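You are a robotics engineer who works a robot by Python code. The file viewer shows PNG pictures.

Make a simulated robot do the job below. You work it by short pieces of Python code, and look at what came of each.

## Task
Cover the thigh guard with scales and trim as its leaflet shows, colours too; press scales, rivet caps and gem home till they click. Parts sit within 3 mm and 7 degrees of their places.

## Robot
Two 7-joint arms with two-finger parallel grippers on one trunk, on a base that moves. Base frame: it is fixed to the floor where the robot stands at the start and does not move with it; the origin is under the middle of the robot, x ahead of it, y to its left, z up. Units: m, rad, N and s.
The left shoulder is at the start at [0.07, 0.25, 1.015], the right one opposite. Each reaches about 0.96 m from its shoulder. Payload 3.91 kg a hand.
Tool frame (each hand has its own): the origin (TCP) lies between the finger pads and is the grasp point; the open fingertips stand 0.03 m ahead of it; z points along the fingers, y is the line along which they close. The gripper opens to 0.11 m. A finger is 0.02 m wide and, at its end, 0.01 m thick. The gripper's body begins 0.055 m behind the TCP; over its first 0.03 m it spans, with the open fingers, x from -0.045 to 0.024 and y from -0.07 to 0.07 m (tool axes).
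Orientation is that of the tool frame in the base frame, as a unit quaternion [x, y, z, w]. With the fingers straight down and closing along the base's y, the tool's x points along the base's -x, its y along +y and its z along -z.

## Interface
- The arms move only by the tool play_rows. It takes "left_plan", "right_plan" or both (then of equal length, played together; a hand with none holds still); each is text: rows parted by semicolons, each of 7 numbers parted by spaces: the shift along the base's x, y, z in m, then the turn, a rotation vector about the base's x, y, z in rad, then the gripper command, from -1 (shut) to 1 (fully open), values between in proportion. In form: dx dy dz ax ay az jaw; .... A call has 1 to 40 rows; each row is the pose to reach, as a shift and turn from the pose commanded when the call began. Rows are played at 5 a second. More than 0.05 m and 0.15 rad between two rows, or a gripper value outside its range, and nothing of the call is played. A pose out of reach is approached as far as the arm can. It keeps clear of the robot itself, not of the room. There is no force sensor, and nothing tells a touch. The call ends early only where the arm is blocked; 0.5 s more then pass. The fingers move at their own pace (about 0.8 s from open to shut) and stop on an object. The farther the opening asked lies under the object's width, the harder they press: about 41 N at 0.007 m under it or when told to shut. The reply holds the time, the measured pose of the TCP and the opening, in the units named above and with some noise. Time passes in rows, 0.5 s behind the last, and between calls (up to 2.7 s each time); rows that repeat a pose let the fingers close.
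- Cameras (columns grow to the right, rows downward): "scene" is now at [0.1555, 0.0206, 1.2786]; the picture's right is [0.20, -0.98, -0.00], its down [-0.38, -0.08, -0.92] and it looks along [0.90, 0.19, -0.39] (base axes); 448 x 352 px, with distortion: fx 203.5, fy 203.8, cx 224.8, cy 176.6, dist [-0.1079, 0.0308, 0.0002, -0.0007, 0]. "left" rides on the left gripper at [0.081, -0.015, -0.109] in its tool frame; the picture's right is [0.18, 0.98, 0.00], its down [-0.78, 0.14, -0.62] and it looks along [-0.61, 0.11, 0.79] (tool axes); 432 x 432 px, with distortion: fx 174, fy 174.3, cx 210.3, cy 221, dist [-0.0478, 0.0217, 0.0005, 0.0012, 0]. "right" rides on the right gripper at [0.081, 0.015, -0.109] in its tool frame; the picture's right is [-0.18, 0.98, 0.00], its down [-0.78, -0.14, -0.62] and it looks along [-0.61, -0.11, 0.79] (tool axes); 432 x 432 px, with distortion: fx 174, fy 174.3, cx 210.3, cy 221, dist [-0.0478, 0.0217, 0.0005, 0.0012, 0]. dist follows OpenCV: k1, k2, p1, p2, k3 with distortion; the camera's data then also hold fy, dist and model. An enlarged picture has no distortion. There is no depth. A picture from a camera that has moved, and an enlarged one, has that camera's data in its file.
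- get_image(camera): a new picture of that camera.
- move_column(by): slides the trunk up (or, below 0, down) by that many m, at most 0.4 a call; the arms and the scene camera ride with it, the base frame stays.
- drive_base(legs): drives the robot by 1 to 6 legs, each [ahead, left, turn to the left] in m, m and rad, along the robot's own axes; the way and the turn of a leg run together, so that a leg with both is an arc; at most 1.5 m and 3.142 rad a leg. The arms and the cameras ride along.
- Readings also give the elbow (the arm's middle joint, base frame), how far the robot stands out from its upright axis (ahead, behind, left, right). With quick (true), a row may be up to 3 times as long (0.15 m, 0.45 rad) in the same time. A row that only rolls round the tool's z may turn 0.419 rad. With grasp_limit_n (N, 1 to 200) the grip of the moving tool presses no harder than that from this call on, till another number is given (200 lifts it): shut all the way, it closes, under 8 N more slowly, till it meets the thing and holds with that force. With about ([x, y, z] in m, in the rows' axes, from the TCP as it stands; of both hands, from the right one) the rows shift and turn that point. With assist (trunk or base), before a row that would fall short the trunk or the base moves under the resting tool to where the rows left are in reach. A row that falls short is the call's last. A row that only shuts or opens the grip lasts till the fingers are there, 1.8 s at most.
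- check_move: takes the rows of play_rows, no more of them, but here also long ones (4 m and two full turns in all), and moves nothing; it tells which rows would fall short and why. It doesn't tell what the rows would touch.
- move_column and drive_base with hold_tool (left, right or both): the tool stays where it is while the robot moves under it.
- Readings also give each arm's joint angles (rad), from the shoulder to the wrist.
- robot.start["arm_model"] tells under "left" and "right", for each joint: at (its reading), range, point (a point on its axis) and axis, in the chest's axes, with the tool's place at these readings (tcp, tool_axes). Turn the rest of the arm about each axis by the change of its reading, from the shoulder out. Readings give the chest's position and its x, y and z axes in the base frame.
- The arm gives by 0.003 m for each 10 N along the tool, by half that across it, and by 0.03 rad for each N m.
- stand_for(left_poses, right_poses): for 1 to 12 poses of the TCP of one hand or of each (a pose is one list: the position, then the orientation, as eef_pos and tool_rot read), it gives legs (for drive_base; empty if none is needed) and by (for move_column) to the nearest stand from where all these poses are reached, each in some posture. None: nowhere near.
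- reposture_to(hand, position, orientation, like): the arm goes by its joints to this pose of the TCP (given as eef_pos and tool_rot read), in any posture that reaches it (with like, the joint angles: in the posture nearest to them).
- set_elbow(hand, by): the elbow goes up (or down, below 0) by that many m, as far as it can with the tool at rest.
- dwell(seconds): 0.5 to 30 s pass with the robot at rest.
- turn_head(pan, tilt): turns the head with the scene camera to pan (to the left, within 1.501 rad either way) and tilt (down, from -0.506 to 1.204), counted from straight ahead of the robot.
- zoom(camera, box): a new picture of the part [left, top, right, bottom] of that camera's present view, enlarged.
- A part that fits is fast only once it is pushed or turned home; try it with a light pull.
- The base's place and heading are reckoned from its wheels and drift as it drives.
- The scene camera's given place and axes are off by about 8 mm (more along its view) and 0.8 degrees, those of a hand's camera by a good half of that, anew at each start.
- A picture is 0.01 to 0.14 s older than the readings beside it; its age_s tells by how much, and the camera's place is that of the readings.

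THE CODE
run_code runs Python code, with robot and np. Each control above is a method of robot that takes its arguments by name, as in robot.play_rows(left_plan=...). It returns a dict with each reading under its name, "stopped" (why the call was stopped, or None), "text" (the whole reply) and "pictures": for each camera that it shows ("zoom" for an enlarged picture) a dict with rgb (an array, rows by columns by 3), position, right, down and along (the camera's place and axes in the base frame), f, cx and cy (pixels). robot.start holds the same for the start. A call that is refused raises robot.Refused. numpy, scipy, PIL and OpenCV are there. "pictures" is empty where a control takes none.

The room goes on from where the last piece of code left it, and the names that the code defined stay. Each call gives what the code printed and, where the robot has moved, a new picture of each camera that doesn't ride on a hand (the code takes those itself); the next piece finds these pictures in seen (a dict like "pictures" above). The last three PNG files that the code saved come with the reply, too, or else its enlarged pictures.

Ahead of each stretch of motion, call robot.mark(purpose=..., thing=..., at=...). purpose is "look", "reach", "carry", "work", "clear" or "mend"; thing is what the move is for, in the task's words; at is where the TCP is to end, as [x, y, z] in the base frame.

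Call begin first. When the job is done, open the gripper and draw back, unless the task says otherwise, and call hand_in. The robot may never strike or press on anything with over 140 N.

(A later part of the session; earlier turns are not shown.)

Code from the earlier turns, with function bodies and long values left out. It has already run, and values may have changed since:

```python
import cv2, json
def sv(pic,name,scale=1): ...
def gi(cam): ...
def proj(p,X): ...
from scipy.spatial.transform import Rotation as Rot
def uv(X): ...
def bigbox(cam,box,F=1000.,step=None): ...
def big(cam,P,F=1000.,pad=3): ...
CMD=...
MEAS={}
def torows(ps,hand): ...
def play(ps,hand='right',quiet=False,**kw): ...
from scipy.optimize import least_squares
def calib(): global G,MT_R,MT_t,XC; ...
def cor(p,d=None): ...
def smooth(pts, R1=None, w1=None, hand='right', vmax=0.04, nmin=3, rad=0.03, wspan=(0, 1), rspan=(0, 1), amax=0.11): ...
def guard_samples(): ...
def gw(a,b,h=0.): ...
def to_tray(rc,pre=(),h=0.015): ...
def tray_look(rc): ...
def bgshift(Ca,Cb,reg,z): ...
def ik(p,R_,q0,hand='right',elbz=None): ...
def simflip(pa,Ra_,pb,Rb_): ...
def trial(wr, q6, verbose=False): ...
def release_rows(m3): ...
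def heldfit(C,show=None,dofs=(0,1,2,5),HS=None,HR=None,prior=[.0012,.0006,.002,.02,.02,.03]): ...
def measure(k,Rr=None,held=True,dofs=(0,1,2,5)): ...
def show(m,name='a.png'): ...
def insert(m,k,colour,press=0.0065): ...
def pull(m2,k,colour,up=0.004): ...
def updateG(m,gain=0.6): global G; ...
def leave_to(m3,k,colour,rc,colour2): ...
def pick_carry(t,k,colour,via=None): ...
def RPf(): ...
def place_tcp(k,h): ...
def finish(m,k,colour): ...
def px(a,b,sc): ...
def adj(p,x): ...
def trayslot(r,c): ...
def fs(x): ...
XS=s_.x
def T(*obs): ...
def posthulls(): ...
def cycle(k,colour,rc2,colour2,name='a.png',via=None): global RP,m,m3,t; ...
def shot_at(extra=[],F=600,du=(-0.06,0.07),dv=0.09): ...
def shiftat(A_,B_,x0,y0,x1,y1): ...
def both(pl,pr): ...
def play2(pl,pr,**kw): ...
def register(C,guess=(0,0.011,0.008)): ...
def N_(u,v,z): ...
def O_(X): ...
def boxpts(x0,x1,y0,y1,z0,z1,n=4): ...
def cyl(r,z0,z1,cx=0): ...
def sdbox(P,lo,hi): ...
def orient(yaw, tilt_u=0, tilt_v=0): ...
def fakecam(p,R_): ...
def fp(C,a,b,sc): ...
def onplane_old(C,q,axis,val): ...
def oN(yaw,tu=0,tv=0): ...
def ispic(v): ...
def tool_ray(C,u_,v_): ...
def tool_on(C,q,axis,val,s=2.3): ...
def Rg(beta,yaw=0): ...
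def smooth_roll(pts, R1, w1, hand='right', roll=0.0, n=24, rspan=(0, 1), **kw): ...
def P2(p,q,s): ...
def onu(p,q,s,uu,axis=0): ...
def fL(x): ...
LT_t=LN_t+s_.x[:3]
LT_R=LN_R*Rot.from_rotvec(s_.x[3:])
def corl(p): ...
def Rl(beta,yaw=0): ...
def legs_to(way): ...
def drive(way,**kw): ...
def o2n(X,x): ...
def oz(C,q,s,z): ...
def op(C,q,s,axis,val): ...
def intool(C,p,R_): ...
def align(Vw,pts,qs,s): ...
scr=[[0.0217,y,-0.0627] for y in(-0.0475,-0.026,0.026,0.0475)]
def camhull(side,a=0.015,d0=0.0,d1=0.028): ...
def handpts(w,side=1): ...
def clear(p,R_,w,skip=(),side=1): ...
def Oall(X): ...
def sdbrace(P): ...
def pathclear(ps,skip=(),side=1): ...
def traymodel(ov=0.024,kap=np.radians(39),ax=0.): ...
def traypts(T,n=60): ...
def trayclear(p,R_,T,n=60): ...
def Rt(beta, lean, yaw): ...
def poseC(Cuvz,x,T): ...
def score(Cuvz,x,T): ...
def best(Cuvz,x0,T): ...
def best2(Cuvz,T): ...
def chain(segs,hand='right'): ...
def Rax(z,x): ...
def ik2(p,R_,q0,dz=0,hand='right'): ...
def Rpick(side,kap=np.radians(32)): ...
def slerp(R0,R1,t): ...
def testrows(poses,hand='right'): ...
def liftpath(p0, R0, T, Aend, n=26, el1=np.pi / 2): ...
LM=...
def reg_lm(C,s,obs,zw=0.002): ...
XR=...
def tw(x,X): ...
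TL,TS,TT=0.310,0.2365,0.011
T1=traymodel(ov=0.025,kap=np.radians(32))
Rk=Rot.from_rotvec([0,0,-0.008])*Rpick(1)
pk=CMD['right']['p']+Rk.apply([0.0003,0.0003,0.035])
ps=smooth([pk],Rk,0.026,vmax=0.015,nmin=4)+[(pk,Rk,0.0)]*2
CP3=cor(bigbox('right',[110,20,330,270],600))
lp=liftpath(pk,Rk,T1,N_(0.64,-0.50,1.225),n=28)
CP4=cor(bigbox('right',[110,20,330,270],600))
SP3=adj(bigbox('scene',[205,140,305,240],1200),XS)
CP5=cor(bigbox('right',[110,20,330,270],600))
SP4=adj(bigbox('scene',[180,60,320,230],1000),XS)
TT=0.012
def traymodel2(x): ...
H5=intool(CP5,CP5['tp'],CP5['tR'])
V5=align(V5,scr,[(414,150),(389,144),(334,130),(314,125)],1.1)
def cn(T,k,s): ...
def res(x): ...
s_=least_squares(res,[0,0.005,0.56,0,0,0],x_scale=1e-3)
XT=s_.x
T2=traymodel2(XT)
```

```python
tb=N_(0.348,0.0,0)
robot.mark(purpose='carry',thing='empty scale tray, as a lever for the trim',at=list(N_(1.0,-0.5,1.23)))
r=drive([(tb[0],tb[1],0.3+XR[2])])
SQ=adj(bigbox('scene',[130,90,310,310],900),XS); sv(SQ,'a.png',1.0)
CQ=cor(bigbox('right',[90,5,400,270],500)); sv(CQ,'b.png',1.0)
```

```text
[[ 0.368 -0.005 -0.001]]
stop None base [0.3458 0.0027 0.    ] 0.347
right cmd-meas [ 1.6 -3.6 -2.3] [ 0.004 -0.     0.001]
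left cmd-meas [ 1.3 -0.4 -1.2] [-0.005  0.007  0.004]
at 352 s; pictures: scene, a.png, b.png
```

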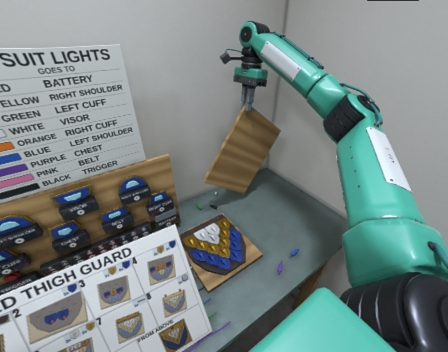

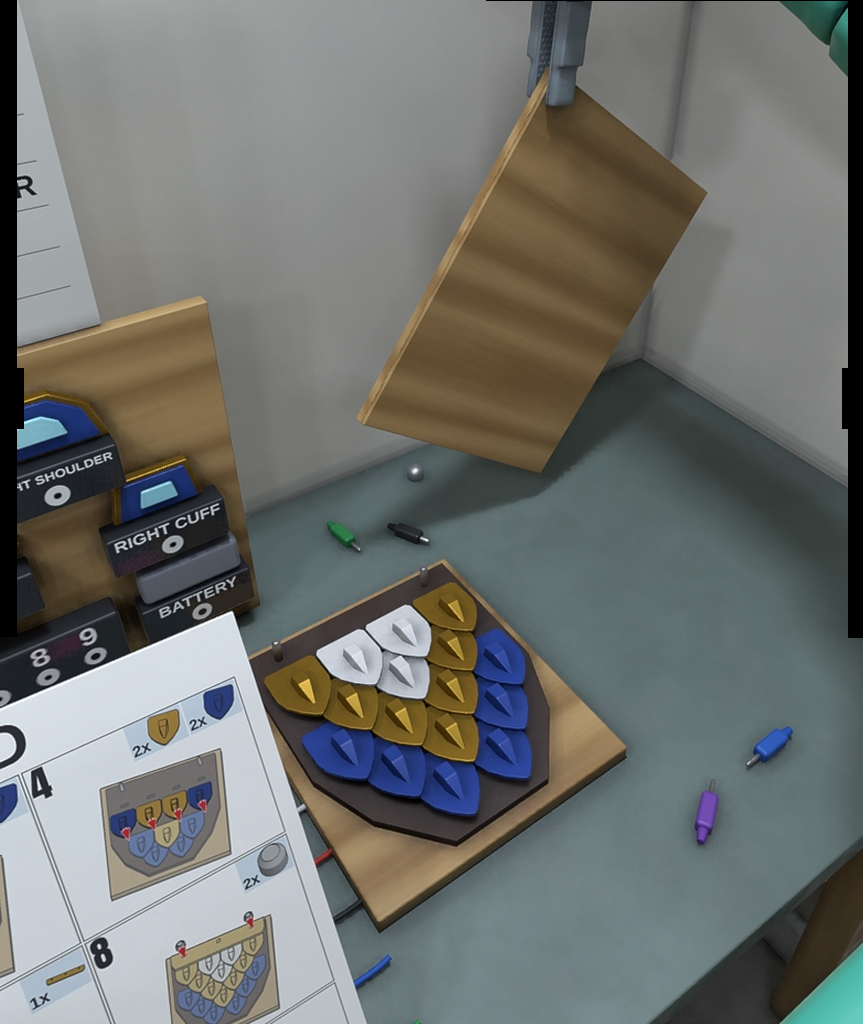

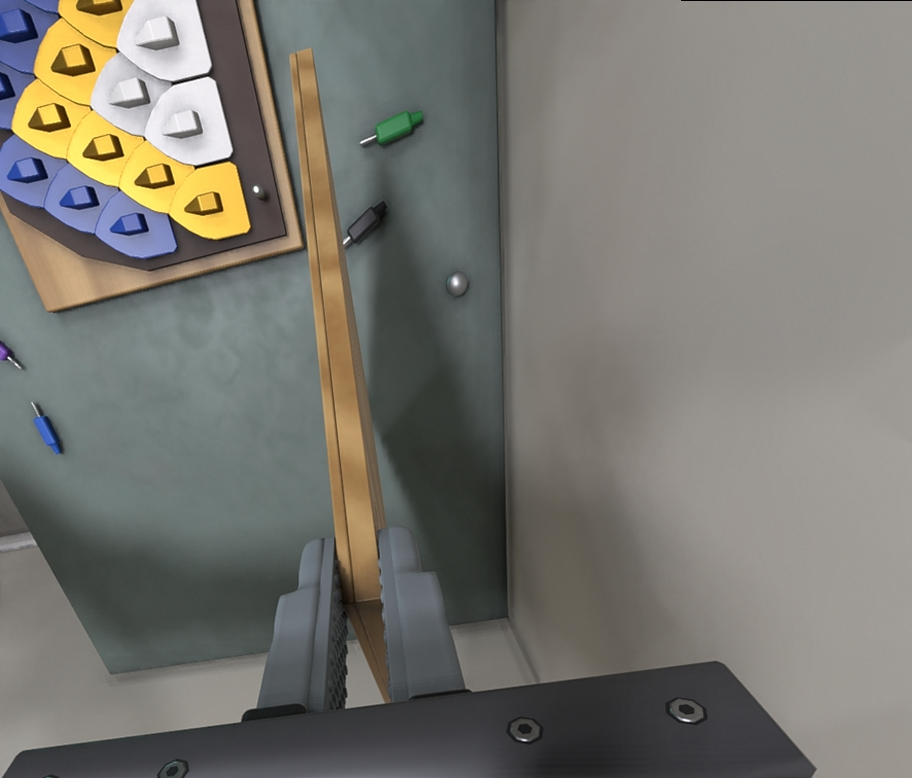

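```python
LM['btop']=(1.0157,-0.222,1.104); LM['poster']=(1.023,-0.153,1.106)
xa=reg_lm(SQ,1.0,dict(cap1=(415,472),green=(344,535),black=(408,533),bluetip=(748,767),blueend=(791,730),purptip=(712,780),purpend=(701,842),corner=(641,359),foot=(259,603),gFR=(626,750),gBR=(443,561),btop=(207,302),poster=(100,324)))
xb=reg_lm(CQ,1.0,dict(cap1=(457,284),green=(392,129),black=(365,224),bluetip=(33,403),blueend=(60,452),purptip=(22,368),corner=(507,618),gFR=(50,310),gBR=(304,247)))
XR=0.5*(xa+xb); XR[3]=0
print('wall',oz(CQ,(496,5),1,0.798),oz(CQ,(507,618),1,0.798))
for h in CMD: CMD[h]['p']=0.5*(CMD[h]['p']+MEAS[h]['p'])
print(O_(CMD['right']['p']),O_(CMD['left']['p']))
```

```text
[ 0.031   0.028   0.041  -0.0012] [ 0.4  1.  -2.   0.6 -0.6  0.5 -0.9 -1.  -0.4 -0.3  0.7  0.9  0.1  0.6  0.2 -1.   1.2  3.1 -0.3 -0.4  0.   0.  -0.4 -0.9  2.  -2.2 -0.6]
[0.0316 0.0278 0.0391 0.0009] [-3.6 -1.   2.7  0.2  0.3  1.4  0.8 -0.3  1.1  3.   1.2 -0.  -0.4  1.2 -3.6 -0.6 -3.6 -2.5  0.4]
wall [ 1.1308 -0.2728  0.798 ] [ 1.1297 -0.7957  0.798 ]
[ 0.994  -0.5041  1.2311] [0.7448 0.3626 1.2806]
at 352 s; pictures: none, as the robot has not moved
```

```python
from scipy.interpolate import PchipInterpolator
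def stateof(p,R_,T):
    s_=least_squares(lambda x:(Rt(*x)*R_.inv()).as_rotvec(),[60,0,0]); return np.r_[O_(p+R_.apply(T['C'])),s_.x]
def tpath(way,T,n=None,vmax=0.03,ease=(1,1)):
    W=np.vstack([stateof(CMD['right']['p'],CMD['right']['R'],T)]+[np.array(w,float) for w in way])
    Ps=[poseC(w[:3],w[3:],T) for w in W]
    d=[max(np.linalg.norm(W[i+1,:3]-W[i,:3]),np.linalg.norm(Ps[i+1][0]-Ps[i][0]),1e-4) for i in range(len(W)-1)]; s=np.r_[0,np.cumsum(d)]
    f_=PchipInterpolator(s,W); n=n or max(3,int(np.ceil(1.5*s[-1]/vmax))+1); out=[]
    for t in np.arange(1,n+1)/n:
        e=3*t*t-2*t**3 if ease==(1,1) else (t*t*(2-t) if ease==(1,0) else t)
        w=f_(e*s[-1]); out.append(poseC(w[:3],w[3:],T)+(0.0,))
    return out
def tcheck(ps,T,k=3):
    worst={}
    for i,(p,R_,w) in enumerate(ps):
        al={**{'T/'+a:b for a,b in trayclear(p,R_,T,200).items()},**dict(clear(p,R_,TT))}
        for a,b in al.items():
            if b<worst.get(a,(1,))[0]: worst[a]=(b,i)
    return [(a,round(b*1e3,1),i) for a,(b,i) in sorted(worst.items(),key=lambda kv:kv[1])[:k+3]]
print(stateof(CMD['right']['p'],CMD['right']['R'],T2))
for C_ in [(1.092,-0.075,0.803),(1.092,-0.055,0.802),(1.092,0.02,0.805),(1.092,0.10,0.803)]:
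    x=best2(C_,T2); print(C_,np.round(x,3),[(k,round(v*1e3,1)) for k,v in sorted(score(C_,x,T2).items(),key=lambda kv:kv[1])[:4]])
```

```text
[ 0.9878 -0.5115  0.834  84.6599  0.     -0.0058]
(1.092, -0.075, 0.803) [71.463  0.11  -0.123] [('T/brace', 6.0), ('body/wall', 6.3), ('cam/poster', 7.1), ('body/poster', 9.0)]
(1.092, -0.055, 0.802) [68.544  0.112 -0.097] [('T/brace', 7.3), ('body/wall', 7.3), ('cam/poster', 8.2), ('finger/poster', 9.9)]
(1.092, 0.02, 0.805) [57.769  0.118 -0.052] [('body/wall', 8.3), ('T/brace', 9.2), ('finger/poster', 9.7), ('cam/poster', 9.7)]
(1.092, 0.1, 0.803) [44.05   0.201 -0.106] [('body/wall', 7.5), ('finger/poster', 7.6), ('T/brace', 8.9), ('cam/poster', 10.0)]
at 352 s; pictures: none, as the robot has not moved
```

```python
pr=tpath([(1.075,-0.44,0.875,80,0.04,0.0),(1.09,-0.30,0.905,74,0.075,-0.02),(1.096,-0.18,0.905,71,0.09,-0.05),(1.095,-0.10,0.885,68,0.10,-0.07),(1.093,-0.078,0.83,69,0.108,-0.10)],T2,vmax=0.04)
print(len(pr),tcheck(pr,T2))
pl=smooth([N_(0.95,0.35,1.26),N_(1.06,0.335,1.215)],Rl(62),0.03,'left',vmax=0.04,nmin=len(pr)-4,rad=0.08)
print(len(pl),pathclear(pl,side=-1))
pl,pr=both(pl,pr)
print(robot.check_move(left_plan=torows(pl,'left'),right_plan=torows(pr,'right'))['text'])
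```

```text
21 [('body/wall', 2.1, 13), ('cam/poster', 11.0, 20), ('T/brace', 13.0, 20), ('wrist/wall', 19.6, 13), ('finger/poster', 22.3, 20), ('neck/wall', 24.6, 13)]
17 (('body/wall', 0.011499999999999955), 16)
every row is in reach
at 352 s; pictures: scene
```

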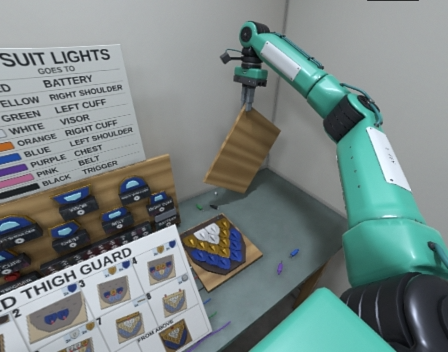

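```python
pr=tpath([(1.072,-0.44,0.875,80,0.05,0.0),(1.09,-0.33,0.905,75,0.09,-0.01),(1.095,-0.25,0.91,72,0.11,-0.03)],T2,vmax=0.04,n=16)
print(len(pr),tcheck(pr,T2))
pl=smooth([N_(0.95,0.35,1.26),N_(1.06,0.335,1.215)],Rl(62),0.03,'left',vmax=0.04,nmin=16,rad=0.08)
pl,pr=both(pl,pr)
robot.mark(purpose='reach',thing='trim, with the tray as a lever; the left hand goes to watch the gap',at=list(poseC((1.093,-0.075,0.803),(70,0.11,-0.11),T2)[0]))
r=play2(pl,pr)
LV=corl(gi('left')); sv(LV,'a.png',2)
RV=cor(gi('right')); sv(RV,'b.png',2)
```

```text
16 [('body/wall', 13.4, 8), ('T/wall', 27.0, 15), ('wrist/wall', 29.0, 6), ('T/poster', 33.4, 15), ('neck/wall', 34.4, 7), ('T/brace', 37.0, 15)]
t 356.3 stop None uvz [1.0588 0.3715 1.2153] err mm [-1.   0.8  0.3] rot [ 0.002 -0.001 -0.004] w 0.0301 elb [0.7  0.51 1.27] q [ 1.93   0.668 -1.63   0.89   2.168 -1.733  1.904]
t 356.3 stop None uvz [ 1.0882 -0.2951  1.2974] err mm [ 0.9 -0.4  0. ] rot [ 0.001  0.002 -0.005] w 0.0116 elb [ 0.75 -0.43  1.3 ] q [ 1.981  0.585 -1.414  0.815  1.859 -1.885  1.908]
[0.786, 0.29, 0.552, 0.526]
at 356 s; pictures: scene, a.png, b.png
```

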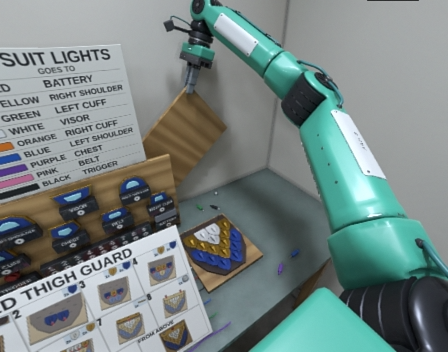

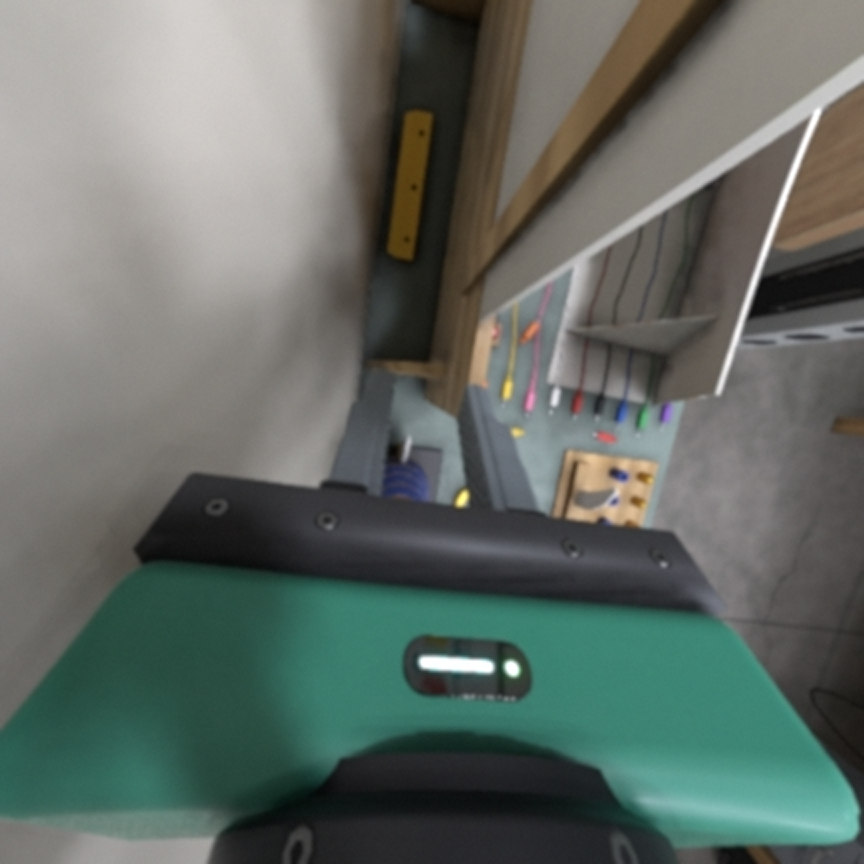

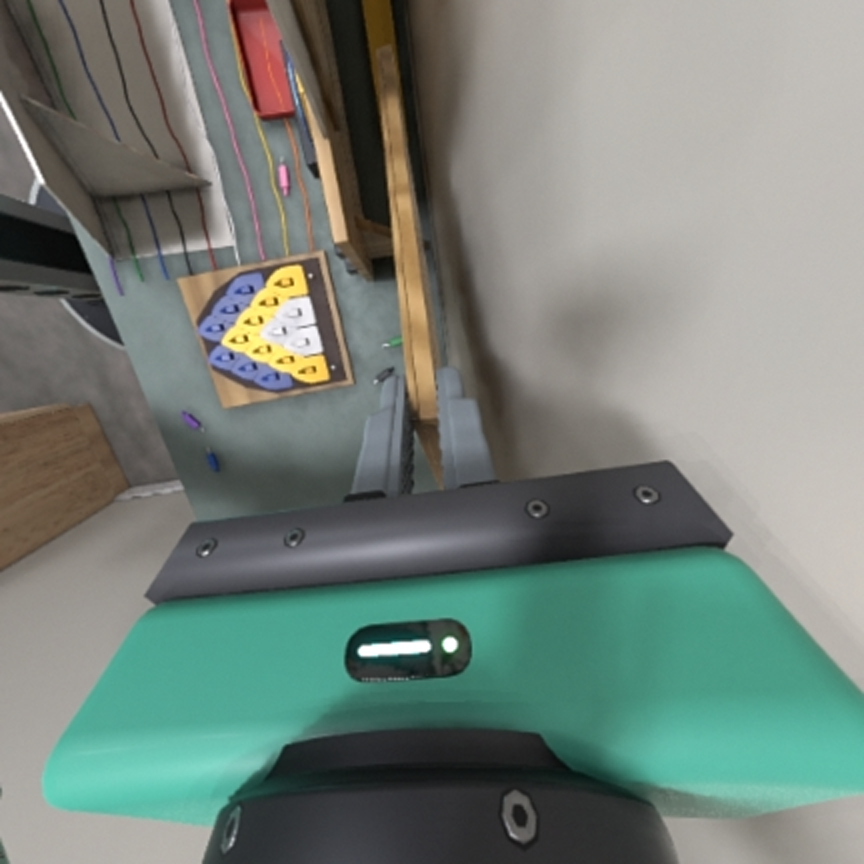

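```python
pr=tpath([(1.096,-0.17,0.905,70,0.112,-0.05),(1.095,-0.10,0.88,68,0.113,-0.075),(1.093,-0.072,0.82,69,0.11,-0.105)],T2,vmax=0.03)
print(len(pr),tcheck(pr,T2))
r=play(pr)
def lshot(v0,v1,z1=0.85,F=1044):
    return corl(big('left',np.array([N_(u_,v_,z_) for u_ in(1.03,1.135) for v_ in(v0,v1) for z_ in(0.798,z1)]),F=F))
def marks(C,P,s=1,im=None,col=(255,0,0)):
    im=cv2.resize(C['rgb'],None,fx=s,fy=s,interpolation=cv2.INTER_CUBIC) if im is None else im
    for q in proj(C,P): cv2.circle(im,(int(round((q[0]+.5)*s-.5)),int(round((q[1]+.5)*s-.5))),2,col,-1)
    return im
def gam(im,g=0.6): return (255*(np.asarray(im)/255.)**g).astype(np.uint8)
def trayW(T,m=None):
    m=m or MEAS['right']; return np.array([m['p']+m['R'].apply(T[k]+s*TT/2*T['n']) for k in 'CD' for s in(-1,1)])
TRIM0=np.array([(1.075,-0.049),(1.0974,-0.049),(1.1115,-0.043),(1.1115,0.138),(1.0974,0.144),(1.075,0.144)])
LA=lshot(-0.18,0.16)
im=marks(LA,trayW(T2),1.0,gam(LA['rgb'])); im=marks(LA,np.array([N_(a,b,0.8105) for a,b in TRIM0]+[N_(1.1248,-0.176,0.798),N_(1.0275,-0.176,0.798)]),1.0,im,(0,255,0)); sv(im,'a.png',1.1)
RA=cor(bigbox('right',[130,0,270,220],700)); sv(gam(RA['rgb']),'b.png',1.0)
```

```text
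13 [('body/wall', 4.8, 12), ('cam/poster', 10.1, 9), ('T/brace', 11.2, 12), ('finger/poster', 19.1, 12), ('T/table', 21.3, 12), ('wrist/wall', 22.8, 12)]
t 360.1 stop None uvz [ 1.0889 -0.1397  1.2007] err mm [ 1.1 -0.9 -2. ] rot [-0.007  0.002 -0.003] w 0.0116 elb [ 0.78 -0.4   1.25] q [ 1.824  0.499 -1.405  1.059  1.897 -1.653  2.1  ]
at 360 s; pictures: scene, a.png, b.png
```

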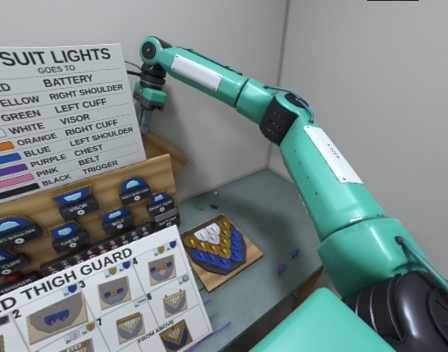

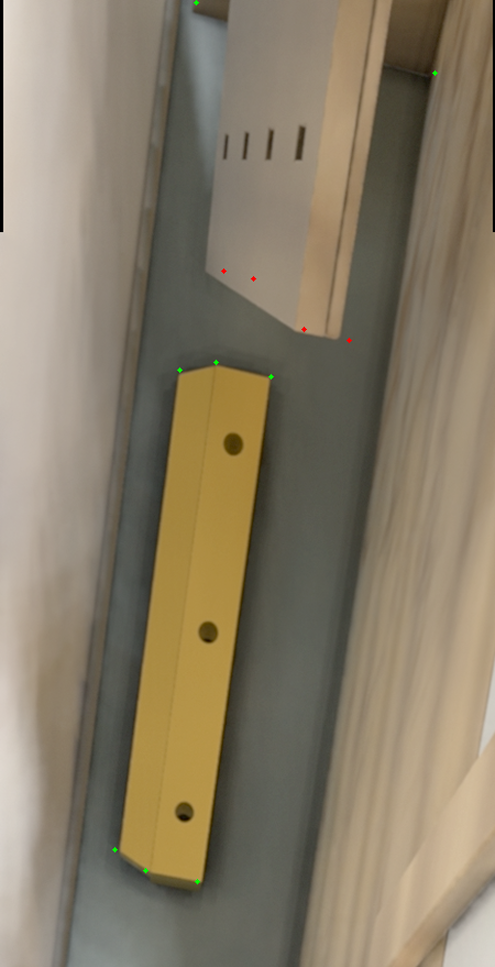

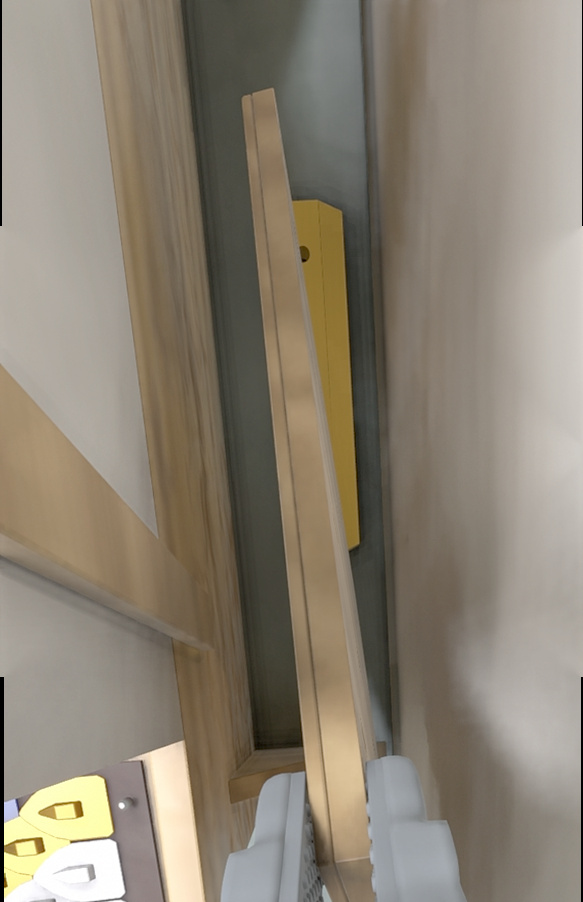

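```python
def avgpose(cam,n=8):
    P=[(cor if cam=='right' else corl)(gi(cam)) for _ in range(n)]
    return np.mean([c['tp'] for c in P],0),Rot.concatenate([c['tR'] for c in P]).mean()
def setpose(C,pose,cam):
    tp,tR=pose; t_,R_=(MT_t,MT_R) if cam=='right' else (LT_t,LT_R); M=(tR*R_).as_matrix(); q=dict(C)
    q.update(position=tp+tR.apply(t_),right=M[:,0],down=M[:,1],along=M[:,2],tp=tp,tR=tR); return q
PL=avgpose('left'); PR=avgpose('right'); print(O_(PR[0]),O_(CMD['right']['p']),uv((PR[1]*CMD['right']['R'].inv()).as_rotvec()))
LA=setpose(LA,PL,'left')
# rotation trim of the left camera on the trim's known corners and the brace
st=[((1.075,-0.049,0.8105),(270,379)),((1.0974,-0.049,0.8105),(216,365)),((1.1115,-0.043,0.8105),(180,374)),((1.1115,0.138,0.8105),(119,851)),((1.075,0.144,0.8105),(203,884)),((1.1245,-0.177,0.798),(193,12)),((1.0275,-0.177,0.798),(433,77))]
def rotcam(C,x): return adj(C,np.r_[0,0,0,x])
s_=least_squares(lambda x:(proj(rotcam(LA,x),[N_(*a) for a,b in st])-((np.array([b for a,b in st])+.5)/1.1-.5)).ravel(),np.zeros(3)); XL=s_.x; print(XL,np.round(s_.fun,1))
LAc=rotcam(LA,XL); LAt=intool(LAc,*PR); RAt=intool(RA,RA['tp'],RA['tR'])
def res(x):
    T=traymodel2(x)
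    a_=proj(RAt,[cn(T,'D',-1),cn(T,'D',1),cn(T,'A',-1),cn(T,'A',1)])-np.array([(242,96),(274,88),(317,866),(368,859)])
    b_=proj(LAt,[cn(T,'C',1),cn(T,'D',1),cn(T,'D',-1)])-((np.array([(206,271),(297,331),(340,339)])+.5)/1.1-.5)
    return np.r_[a_.ravel(),b_.ravel()/2]
TT=0.0114
s_=least_squares(res,XT,x_scale=1e-3); XT=s_.x; print(XT,np.degrees(XT[2]),np.round(s_.fun,1))
T2=traymodel2(XT); print({k:np.round(T2[k],4) for k in 'ABCD'}); print(stateof(*PR,T2),stateof(CMD['right']['p'],CMD['right']['R'],T2))
```

```text
[ 1.071  -0.1775  1.2021] [ 1.0677 -0.1753  1.2027] [-0.0068  0.0031 -0.0038]
[ 0.0026 -0.0075  0.0076] [ 0.6  1.8  0.2  2.5 -0.4  2.1 -0.3  2.9 -2.1  1.2  1.6 -3.8 -0.3 -3.1]
[-0.0016  0.0094  0.5443 -0.0008  0.0008  0.0003] 31.18810357230096 [ 0.5  0.5 -1.1  0.1 -1.9  0.2  1.7 -1.1 -0.4  2.1 -0.2 -1.7 -0.4 -1.1]
{'A': array([-0.0016, -0.0008,  0.0094]), 'B': array([-0.2039, -0.0009,  0.1318]), 'C': array([-0.0433, -0.0011,  0.397 ]), 'D': array([ 0.159 , -0.0009,  0.2746])}
[ 1.1005 -0.0746  0.8173 69.3599  0.1059 -0.1019] [ 1.0981 -0.0697  0.8187 69.      0.11   -0.105 ]
at 360 s; pictures: none, as the robot has not moved
```

```python
def grip_pic(): return bigbox('right',[110,20,330,270],600)
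CP6=grip_pic()
def vcrop(C,x0,y0,x1,y1,k=4): return cv2.resize(C['rgb'][y0:y1,x0:x1],None,fx=k,fy=k,interpolation=cv2.INTER_CUBIC)
print([(c['cx'],c['cy']) for c in (CP3,CP4,CP5,CP6)])
sv(np.vstack([np.hstack([vcrop(c,320,640,410,710,3) for c in (CP3,CP4,CP5,CP6)]),np.hstack([vcrop(c,250,0,340,50,3) for c in (CP3,CP4,CP5,CP6)])]),'a.png')
```

```text
[(np.float64(358.0327868852459), np.float64(710.5508547746502)), (np.float64(358.0327868852459), np.float64(710.5508547746502)), (np.float64(358.0327868852459), np.float64(710.5508547746502)), (np.float64(358.0327868852459), np.float64(710.5508547746502))]
at 360 s; pictures: a.png
```

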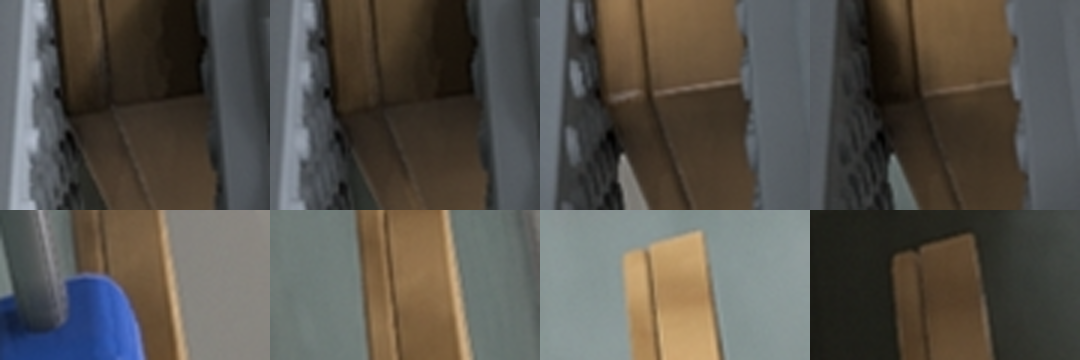

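```python
for C_ in [(1.091,-0.068,0.80),(1.091,-0.055,0.802),(1.091,-0.02,0.804),(1.091,0.02,0.805),(1.091,0.06,0.803),(1.091,0.10,0.803)]:
    x=best2(C_,T2); print(C_,np.round(x,3),[(k,round(v*1e3,1)) for k,v in sorted(score(C_,x,T2).items(),key=lambda kv:kv[1])[:5]])
```

```text
(1.091, -0.068, 0.8) [70.734  0.1   -0.125] [('T/brace', 6.5), ('body/wall', 6.8), ('cam/poster', 7.6), ('body/poster', 9.5), ('finger/poster', 9.5)]
(1.091, -0.055, 0.802) [68.69   0.1   -0.102] [('body/wall', 7.6), ('T/brace', 7.8), ('cam/poster', 8.9), ('finger/poster', 9.3), ('body/poster', 11.0)]
(1.091, -0.02, 0.804) [63.743  0.099 -0.067] [('body/wall', 8.6), ('finger/poster', 9.1), ('T/brace', 9.5), ('cam/poster', 11.0), ('body/poster', 11.7)]
(1.091, 0.02, 0.805) [58.17   0.103 -0.054] [('body/wall', 8.6), ('finger/poster', 9.2), ('T/brace', 10.0), ('cam/poster', 11.4), ('body/poster', 12.4)]
(1.091, 0.06, 0.803) [52.052  0.124 -0.069] [('body/wall', 7.8), ('finger/poster', 9.0), ('T/brace', 9.1), ('cam/poster', 9.4), ('body/poster', 17.2)]
(1.091, 0.1, 0.803) [47.289  0.139 -0.073] [('body/wall', 6.8), ('T/brace', 8.2), ('finger/poster', 8.3), ('cam/poster', 8.5), ('body/poster', 9.8)]
at 360 s; pictures: none, as the robot has not moved
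```

```python
pr=tpath([(1.0895,-0.064,0.806,69.6,0.102,-0.115),(1.0895,-0.064,0.797,69.6,0.102,-0.115)],T2,n=5)
print(tcheck(pr,T2))
r=play(pr)
def look(v0=-0.12,v1=0.2,z1=0.85,name='a.png',s=1.1,T=None):
    global PR,LA,PL
    T=T or T2; PR=avgpose('right'); PL=avgpose('left')
    LA=rotcam(setpose(lshot(v0,v1,z1),PL,'left'),XL)
    print('meas',np.round(stateof(*PR,T),4),'cmd',np.round(stateof(CMD['right']['p'],CMD['right']['R'],T),4),'TCP',O_(PR[0]))
    im=marks(LA,trayW(T,dict(p=PR[0],R=PR[1])),s,cv2.resize(gam(LA['rgb']),None,fx=s,fy=s,interpolation=cv2.INTER_CUBIC)); sv(im,name)
look(-0.12,0.05,s=2)
```

```text
[('T/table', -1.6, 4), ('T/brace', 3.3, 4), ('cam/poster', 5.8, 2), ('body/wall', 6.0, 0), ('finger/poster', 8.9, 2), ('body/poster', 13.5, 2)]
t 361.8 stop None uvz [ 1.0828 -0.1298  1.1839] err mm [ 0.4 -0.4  1.6] rot [ 0.005 -0.    -0.001] w 0.0001 elb [ 0.78 -0.4   1.25] q [ 1.815  0.51  -1.438  1.108  1.913 -1.613  2.119]
meas [ 1.0911 -0.0669  0.7967 69.652   0.0993 -0.1114] cmd [ 1.0895 -0.064   0.797  69.6     0.102  -0.115 ] TCP [ 1.0649 -0.1679  1.1823]
at 362 s; pictures: scene, a.png
```

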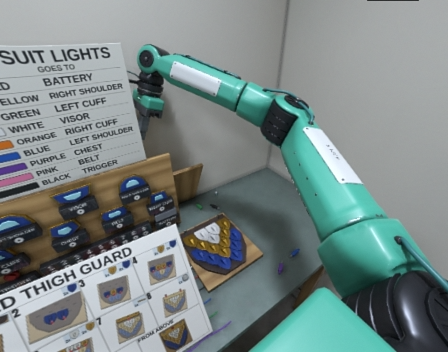

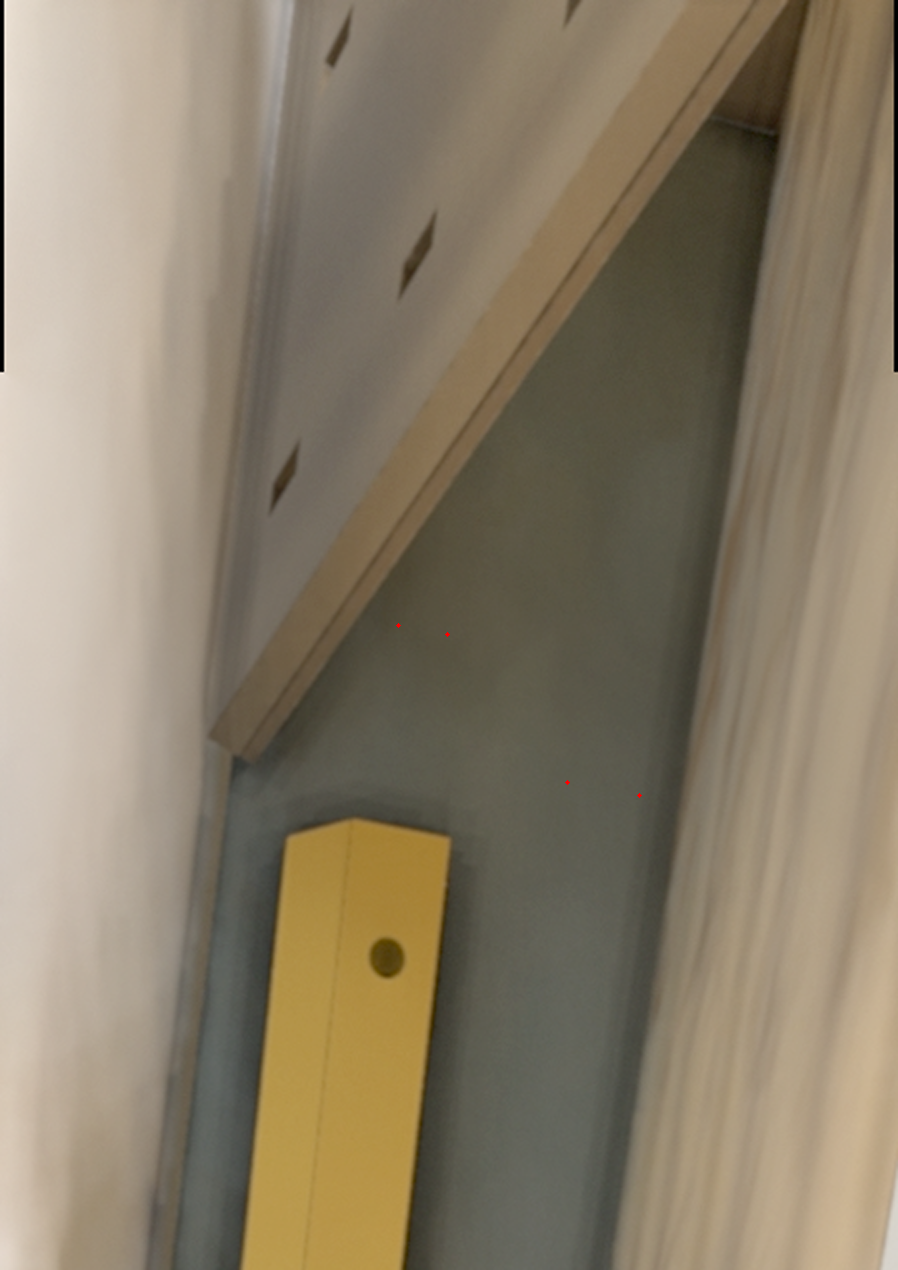

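```python
S=adj(bigbox('scene',[100,60,260,260],900),XS); sv(S,'a.png',1.0)
RV=cor(bigbox('right',[110,0,330,270],600)); sv(gam(RV['rgb'],0.8),'b.png',1.0)
LV=rotcam(setpose(corl(bigbox('left',[130,0,330,230],700)),PL,'left'),XL); sv(gam(LV['rgb'],0.8),'c.png',1.0)
```

```text
at 362 s; pictures: a.png, b.png, c.png
```

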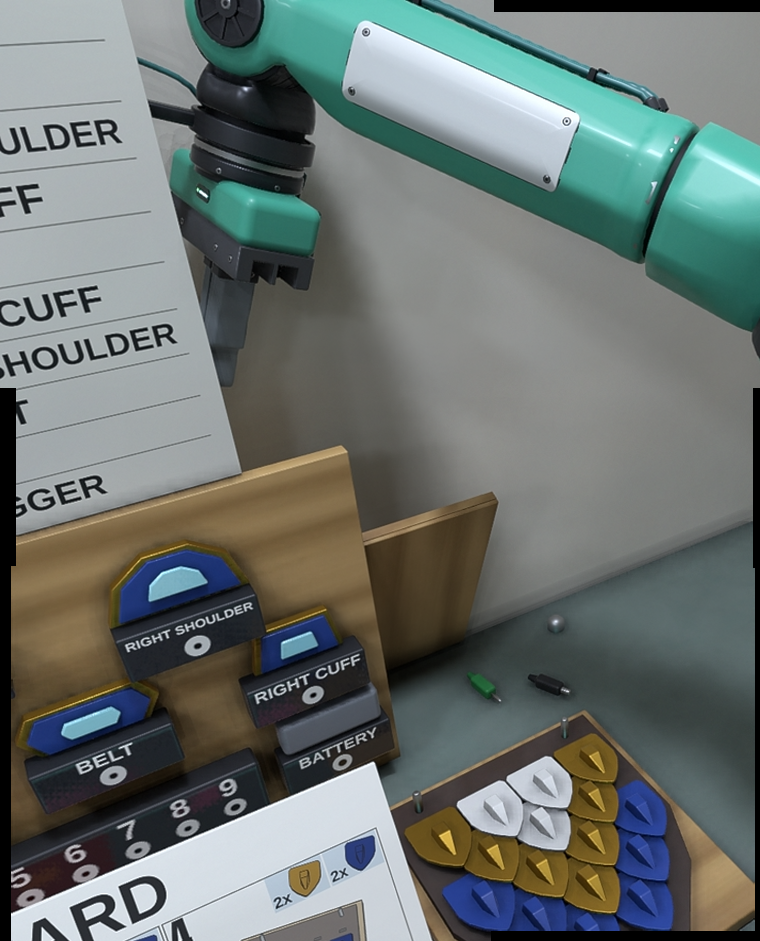

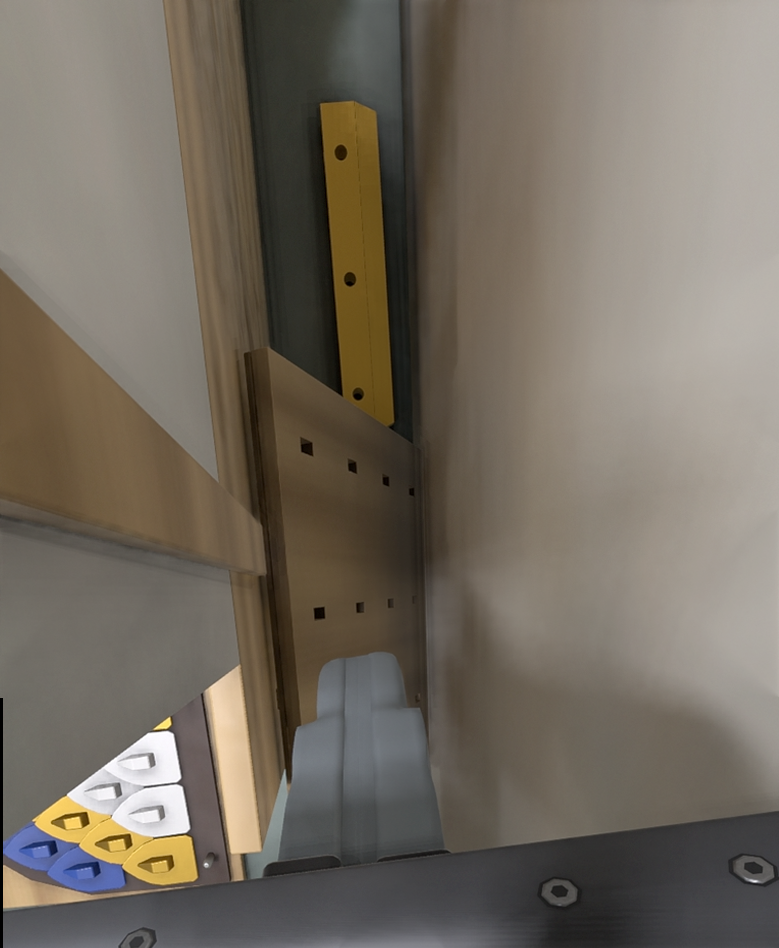

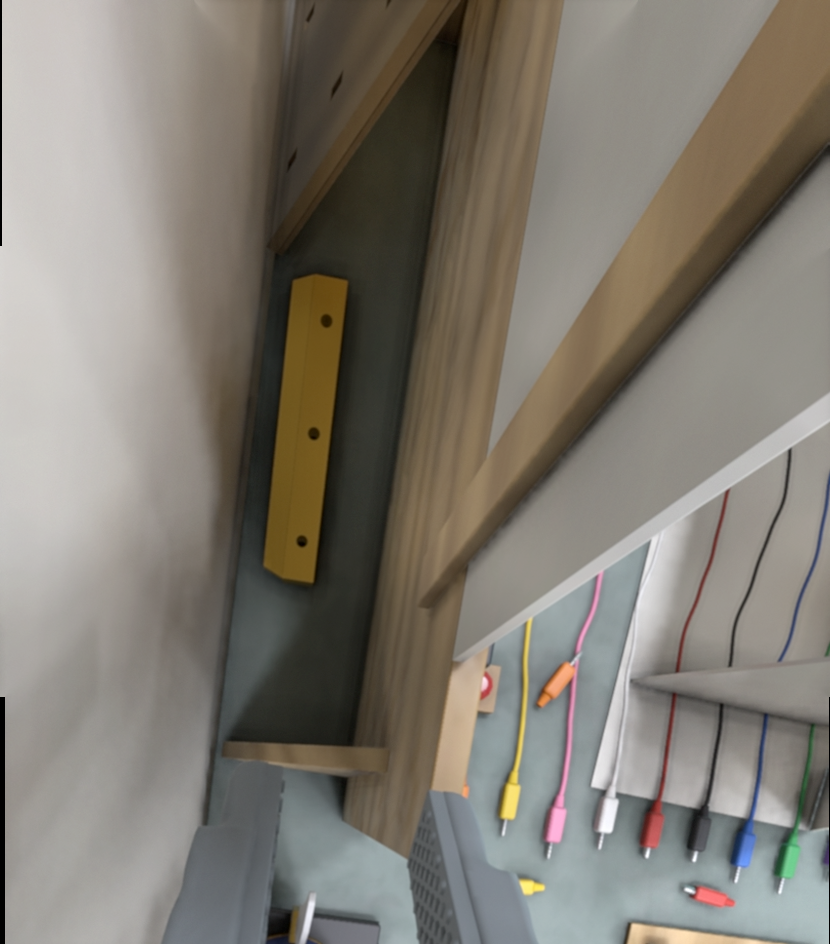

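```python
RV=setpose(RV,PR,'right')
def trayframe(x): return N_(*x[:3]),Rot.from_rotvec([0,0,0.3+XR[2]])*Rot.from_rotvec(x[3:])*Rot.from_matrix(np.array([[0,0,1],[1,0,0],[0,1,0]],float))
# tray coords: origin at corner C on the top (slotted) face, X along the long edge (+v), Y up along the short edge, Z out of the slotted face (+u)
def TW(x,P): o,R_=trayframe(x); return o+R_.apply(np.atleast_2d(P))
ob=[(RV,(0,TS,0),(267,348)),(RV,(0,TS,-TT),(246,353)),(RV,(0,0,0),(420,449)),(LV,(0,0,0),(270,245)),(LV,(0,0,-TT),(283,253)),(S,(-TL,TS,0),(492,492)),(S,(-TL,TS,-TT),(497,499)),(S,(-TL,0,-TT),(467,644))]
s_=least_squares(lambda x:np.concatenate([proj(C,TW(x,P))[0]-q for C,P,q in ob]),[1.127,-0.055,0.81,0,-0.42,0],x_scale=1e-3); xw=s_.x; print(xw,np.round(s_.fun,1))
for nm,P in [('C',(0,0,0)),('Cu',(0,0,-TT)),('Du',(0,TS,-TT)),('Au',(-TL,TS,-TT)),('Bu',(-TL,0,-TT)),('B',(-TL,0,0))]: print(nm,O_(TW(xw,P)[0]))
for y in (0,0.1,0.2,TS):
    P=Oall(TW(xw,[(-t,y,-TT) for t in np.linspace(0.1,0.15,51)])); print(y,round(sdbrace(P).min()*1e3,1))
print(MEAS['r']['text'])
```

```text
[ 1.1335 -0.0323  0.8039  0.0065 -0.4049 -0.0054] [ 1.8 -0.7 -1.  -0.4 -0.1  1.5 -0.9  0.4  1.5  1.2  1.4 -1.7  2.9  1.6 -2.4 -1.8]
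C [ 1.1335 -0.0323  0.8039]
Cu [ 1.123  -0.0322  0.7995]
Du [ 1.0298 -0.0335  1.0168]
Au [ 1.0286 -0.3434  1.0145]
Bu [ 1.1218 -0.3422  0.7972]
B [ 1.1322 -0.3423  0.8017]
0 -2.9
0.1 2.0
0.2 6.8
0.2365 8.6
time: 361.8
left_eef_pos: [0.9018, 0.6687, 1.215]
left_tool_rot: [0.791, -0.562, 0.197, 0.139]
left_grip_width: 0.0301
left_joint angles: [1.934, 0.667, -1.63, 0.883, 2.168, -1.738, 1.902]
left_elbow: [0.5198, 0.6904, 1.2711]
right_eef_pos: [1.0728, 0.196, 1.1839]
right_tool_rot: [0.513, 0.838, 0.138, -0.125]
right_grip_width: 0.0001
right_joint angles: [1.815, 0.51, -1.438, 1.108, 1.913, -1.613, 2.119]
right_elbow: [0.8638, -0.1543, 1.2478]
right joints allow a turn about the tool's z of: [0.873, -5.061]
trunk travel left (down, up): [-0.594, 0.346]
robot x, y, heading: [0.3295, 0.1048, 0.347]
stands out: [0.787, 0.29, 0.552, 0.504]
chest position: [0.3332, 0.1089, 1.1575]
chest axes: [[0.941, 0.3385, -0.0049], [-0.3385, 0.941, -0.0004], [0.0044, 0.002, 1.0]]
head pan, tilt: [-0.599, 0.62]
at 362 s; pictures: none, as the robot has not moved
```

```python
for C,qs in[(LV,[(326,321),(313,434),(302,541),(348,280),(316,274),(292,278),(264,567)]),(RV,[(357,394),(349,279),(340,152)])]:
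    print([np.round(oz(C,q,1,0.8105)[:2],4) for q in qs])
print('wall',oz(LV,(262,330),1,0.798),oz(LV,(218,740),1,0.798),'lbrace',oz(LV,(224,742),1,0.798))
```

```text
[array([1.0892, 0.0081]), array([1.0877, 0.0784]), array([1.0853, 0.1479]), array([ 1.0783, -0.0189]), array([ 1.0999, -0.018 ]), array([ 1.1153, -0.0124]), array([1.1094, 0.1697])]
[array([1.0873, 0.0058]), array([1.0859, 0.0762]), array([1.0843, 0.1465])]
wall [1.132  0.0151 0.798 ] [1.1277 0.2932 0.798 ] lbrace [1.1231 0.294  0.798 ]
at 362 s; pictures: none, as the robot has not moved
```

```python
def Cpos(th,u_=1.091,back=0.006):
    t=np.radians(th); return (u_,0.293-0.0125*np.sin(t)-(0.193-back)*np.cos(t),0.798+(0.193-back)*np.sin(t))
for ov,kp in[(0.038,31),(0.045,31),(0.045,38),(0.052,34)]:
    T=traymodel2([0,0.03-ov,np.radians(kp),0,0,0]); print(ov,kp)
    for C_ in [(1.091,-0.03,0.803),(1.091,0.10,0.803),Cpos(45),Cpos(72),Cpos(76),Cpos(80)]:
        x=best2(C_,T); print('  ',np.round(C_,3),np.round(x,3),[(k,round(v*1e3,1)) for k,v in sorted(score(C_,x,T).items(),key=lambda kv:kv[1])[:3]])
```

```text
0.038 31
   [ 1.091 -0.03   0.803] [64.31   0.103 -0.082] [('body/wall', 8.1), ('T/brace', 8.7), ('finger/poster', 9.1)]
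   [1.091 0.1   0.803] [33.353  0.078  0.   ] [('T/brace', -5.7), ('body/wall', 0.7), ('body/board', 4.6)]
   [1.091 0.152 0.93 ] [31.408  0.036  0.059] [('finger/poster', 10.5), ('body/wall', 10.8), ('T/brace', 19.7)]
   [1.091 0.223 0.976] [17.116  0.047  0.052] [('body/wall', 8.9), ('body/board', 9.6), ('finger/poster', 9.8)]
   [1.091 0.236 0.979] [15.345  0.016  0.06 ] [('body/wall', 7.7), ('finger/poster', 8.1), ('body/board', 9.0)]
   [1.091 0.248 0.982] [13.967 -0.     0.065] [('body/poster', 1.1), ('body/board', 2.5), ('body/wall', 7.0)]
0.045 31
   [ 1.091 -0.03   0.803] [63.956  0.106 -0.085] [('body/wall', 7.9), ('T/brace', 8.4), ('finger/poster', 9.1)]
   [1.091 0.1   0.803] [33.276  0.081  0.   ] [('T/brace', -5.7), ('body/board', -0.8), ('body/wall', 0.9)]
   [1.091 0.152 0.93 ] [24.114  0.016  0.078] [('body/wall', 13.0), ('finger/poster', 13.5), ('body/board', 14.0)]
   [1.091 0.223 0.976] [16.204  0.018  0.062] [('body/wall', 8.1), ('finger/poster', 8.6), ('body/board', 9.4)]
   [1.091 0.236 0.979] [14.967  0.003  0.067] [('body/poster', 3.8), ('body/board', 5.1), ('finger/poster', 7.6)]
   [1.091 0.248 0.982] [14.338  0.057  0.032] [('body/poster', -3.6), ('body/board', 0.3), ('body/wall', 1.0)]
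0.045 38
   [ 1.091 -0.03   0.803] [70.211  0.107 -0.089] [('body/wall', 7.9), ('T/brace', 8.0), ('cam/poster', 8.8)]
   [1.091 0.1   0.803] [35.638  0.08   0.004] [('T/brace', -5.7), ('body/wall', 0.5), ('wrist/wall', 15.2)]
   [1.091 0.152 0.93 ] [30.483  0.039  0.066] [('body/wall', 13.5), ('finger/board', 13.8), ('finger/poster', 15.0)]
   [1.091 0.223 0.976] [22.447  0.025  0.059] [('body/wall', 8.1), ('finger/poster', 8.4), ('body/board', 9.4)]
   [1.091 0.236 0.979] [21.057  0.008  0.059] [('body/poster', 2.6), ('body/board', 3.9), ('body/wall', 5.1)]
   [1.091 0.248 0.982] [20.93   0.077  0.024] [('body/poster', -3.7), ('body/wall', 0.3), ('body/board', 1.4)]
0.052 34
   [ 1.091 -0.03   0.803] [66.317  0.109 -0.089] [('body/wall', 7.6), ('T/brace', 8.0), ('cam/poster', 9.0)]
   [1.091 0.1   0.803] [31.641  0.087  0.001] [('T/brace', -5.7), ('body/wall', 0.5), ('body/board', 13.4)]
   [1.091 0.152 0.93 ] [29.758  0.036  0.062] [('finger/poster', 10.6), ('body/wall', 10.8), ('body/board', 16.8)]
   [1.091 0.223 0.976] [18.795  0.021  0.061] [('body/poster', 5.3), ('body/board', 6.6), ('finger/poster', 7.9)]
   [1.091 0.236 0.979] [17.167 -0.     0.053] [('body/poster', -1.5), ('body/board', -0.2), ('body/wall', 1.1)]
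   [1.091 0.248 0.982] [16.947  0.024  0.079] [('body/poster', -3.8), ('finger/poster', -0.5), ('body/board', -0.3)]
at 362 s; pictures: none, as the robot has not moved
```

```python
for ov,kp in[(0.034,31),(0.038,31),(0.042,31),(0.042,38),(0.046,34)]:
    T=traymodel2([0,0.03-ov,np.radians(kp),0,0,0]); print(ov,kp)
    for C_ in [(1.091,0.10,0.803),(1.10,0.10,0.803),(1.105,0.10,0.803)]:
        cand=[best(C_,[b+kp-31,l,y],T) for b,l,y in[(44,0.16,-0.08),(41,0.2,-0.12)]]; x=max(cand,key=lambda x:min(score(C_,x,T).values()))
        print('  ',np.round(C_,3),np.round(x,3),[(k,round(v*1e3,1)) for k,v in sorted(score(C_,x,T).items(),key=lambda kv:kv[1])[:5]])
```

```text
0.034 31
   [1.091 0.1   0.803] [45.729  0.151 -0.082] [('body/wall', 6.4), ('T/brace', 7.5), ('cam/poster', 7.7), ('finger/poster', 8.2), ('body/poster', 11.5)]
   [1.1   0.1   0.803] [45.496  0.156 -0.055] [('body/wall', 6.8), ('cam/poster', 7.9), ('T/brace', 8.1), ('finger/poster', 9.1), ('body/poster', 11.4)]
   [1.105 0.1   0.803] [45.322  0.158 -0.039] [('body/wall', 7.0), ('T/brace', 8.2), ('cam/poster', 8.2), ('finger/poster', 9.6), ('body/poster', 11.4)]
0.038 31
   [1.091 0.1   0.803] [45.426  0.154 -0.084] [('body/wall', 6.2), ('T/brace', 7.3), ('cam/poster', 7.5), ('finger/poster', 8.4), ('body/poster', 10.7)]
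   [1.1   0.1   0.803] [45.161  0.158 -0.056] [('body/wall', 6.7), ('T/brace', 7.7), ('cam/poster', 7.7), ('body/board', 9.1), ('finger/poster', 9.1)]
   [1.105 0.1   0.803] [45.016  0.16  -0.04 ] [('body/wall', 6.9), ('T/brace', 7.8), ('cam/poster', 7.8), ('body/board', 8.2), ('finger/poster', 9.6)]
0.042 31
   [1.091 0.1   0.803] [45.32   0.154 -0.084] [('body/wall', 6.0), ('T/brace', 7.1), ('cam/poster', 7.2), ('body/board', 7.5), ('finger/poster', 7.7)]
   [1.1   0.1   0.803] [45.192  0.155 -0.053] [('body/wall', 6.2), ('body/board', 6.7), ('T/brace', 7.2), ('finger/poster', 7.4), ('body/poster', 7.5)]
   [1.105 0.1   0.803] [45.133  0.156 -0.037] [('body/wall', 6.1), ('body/board', 6.4), ('body/poster', 6.8), ('finger/poster', 7.4), ('T/brace', 7.5)]
0.042 38
   [1.091 0.1   0.803] [51.55   0.154 -0.086] [('body/wall', 5.4), ('cam/poster', 6.5), ('T/brace', 6.5), ('body/poster', 7.6), ('finger/poster', 8.9)]
   [1.1   0.1   0.803] [51.353  0.157 -0.057] [('body/wall', 5.8), ('cam/poster', 6.8), ('T/brace', 6.8), ('body/poster', 7.2), ('body/board', 7.8)]
   [1.105 0.1   0.803] [51.214  0.159 -0.04 ] [('body/wall', 6.0), ('T/brace', 6.8), ('body/poster', 7.0), ('body/board', 7.0), ('cam/poster', 7.2)]
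0.046 34
   [1.091 0.1   0.803] [47.956  0.151 -0.084] [('body/wall', 5.2), ('body/board', 5.3), ('body/poster', 5.6), ('T/brace', 6.5), ('finger/poster', 6.9)]
   [1.1   0.1   0.803] [47.826  0.153 -0.052] [('body/board', 4.6), ('body/poster', 4.6), ('body/wall', 5.3), ('T/brace', 6.7), ('finger/poster', 7.1)]
   [1.105 0.1   0.803] [47.687  0.151 -0.034] [('body/board', 4.0), ('body/poster', 4.1), ('body/wall', 5.1), ('T/brace', 6.4), ('finger/poster', 7.7)]
at 362 s; pictures: none, as the robot has not moved
```

```python
def gripframe(xw,kap=np.radians(31)):
    o,R_=trayframe(xw); ex,ey,ez=R_.as_matrix().T
    z=np.cos(kap)*ex-np.sin(kap)*ey; x=np.sin(kap)*ex+np.cos(kap)*ey
    return TW(xw,(-TL,TS,-TT/2))[0],Rot.from_matrix(np.c_[x,np.cross(z,x),z])
Aw,Rk2=gripframe(xw); pre=Aw-Rk2.apply([0,0,0.042])
ps=smooth([N_(1.05,-0.30,1.16),pre-Rk2.apply([0,0,0.045])+[0,0,0.01],pre],Rk2,0.04,vmax=0.04,rad=0.05,rspan=(0.15,0.85),wspan=(0.3,0.7))
print(len(ps),pathclear(ps),O_(pre)); print(testrows(ps))
o_,Rw=trayframe(xw)
print(min(sdbox(Rw.inv().apply(p+R_.apply(np.vstack(list(handpts(w).values())))-o_),[-TL,0,-TT],[0,TS,0]).min() for p,R_,w in ps))
```

```text
15 (('cam/poster', 0.0027613618212990465), 2) [ 1.0252 -0.3796  1.0364]
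every row is in reach
0.018667886864881016
at 362 s; pictures: scene
```

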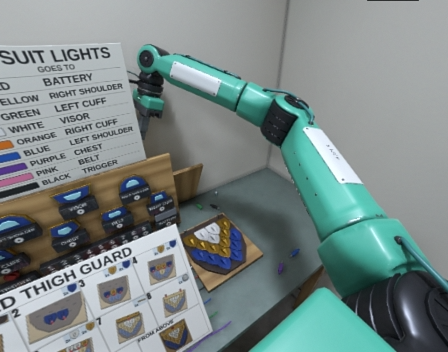

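```python
ps=smooth([N_(1.066,-0.29,1.165),pre-Rk2.apply([0,0,0.045])+[0,0,0.01],pre],Rk2,0.04,vmax=0.04,rad=0.05,rspan=(0.25,0.88),wspan=(0.3,0.7))
print(len(ps),pathclear(ps))
robot.mark(purpose='mend',thing='scale tray that slipped, gripped anew by its corner',at=list(Aw+Rk2.apply([0,0,0.01])))
r=play(ps)
CR1=cor(grip_pic()); sv(gam(CR1['rgb'],0.8),'b.png',1.1)
SR1=adj(bigbox('scene',[160,100,250,220],1200),XS); sv(SR1,'a.png',1.3)
```

```text
16 (('cam/poster', 0.005932660521502542), 0)
t 366.0 stop None uvz [ 1.055  -0.3435  1.0364] err mm [ 1.5  1.2 -0. ] rot [-0.002  0.004  0.001] w 0.0395 elb [ 0.65 -0.57  1.1 ] q [ 1.271  1.037 -1.157  1.243  2.395 -1.264  1.393]
at 366 s; pictures: scene, b.png, a.png
```

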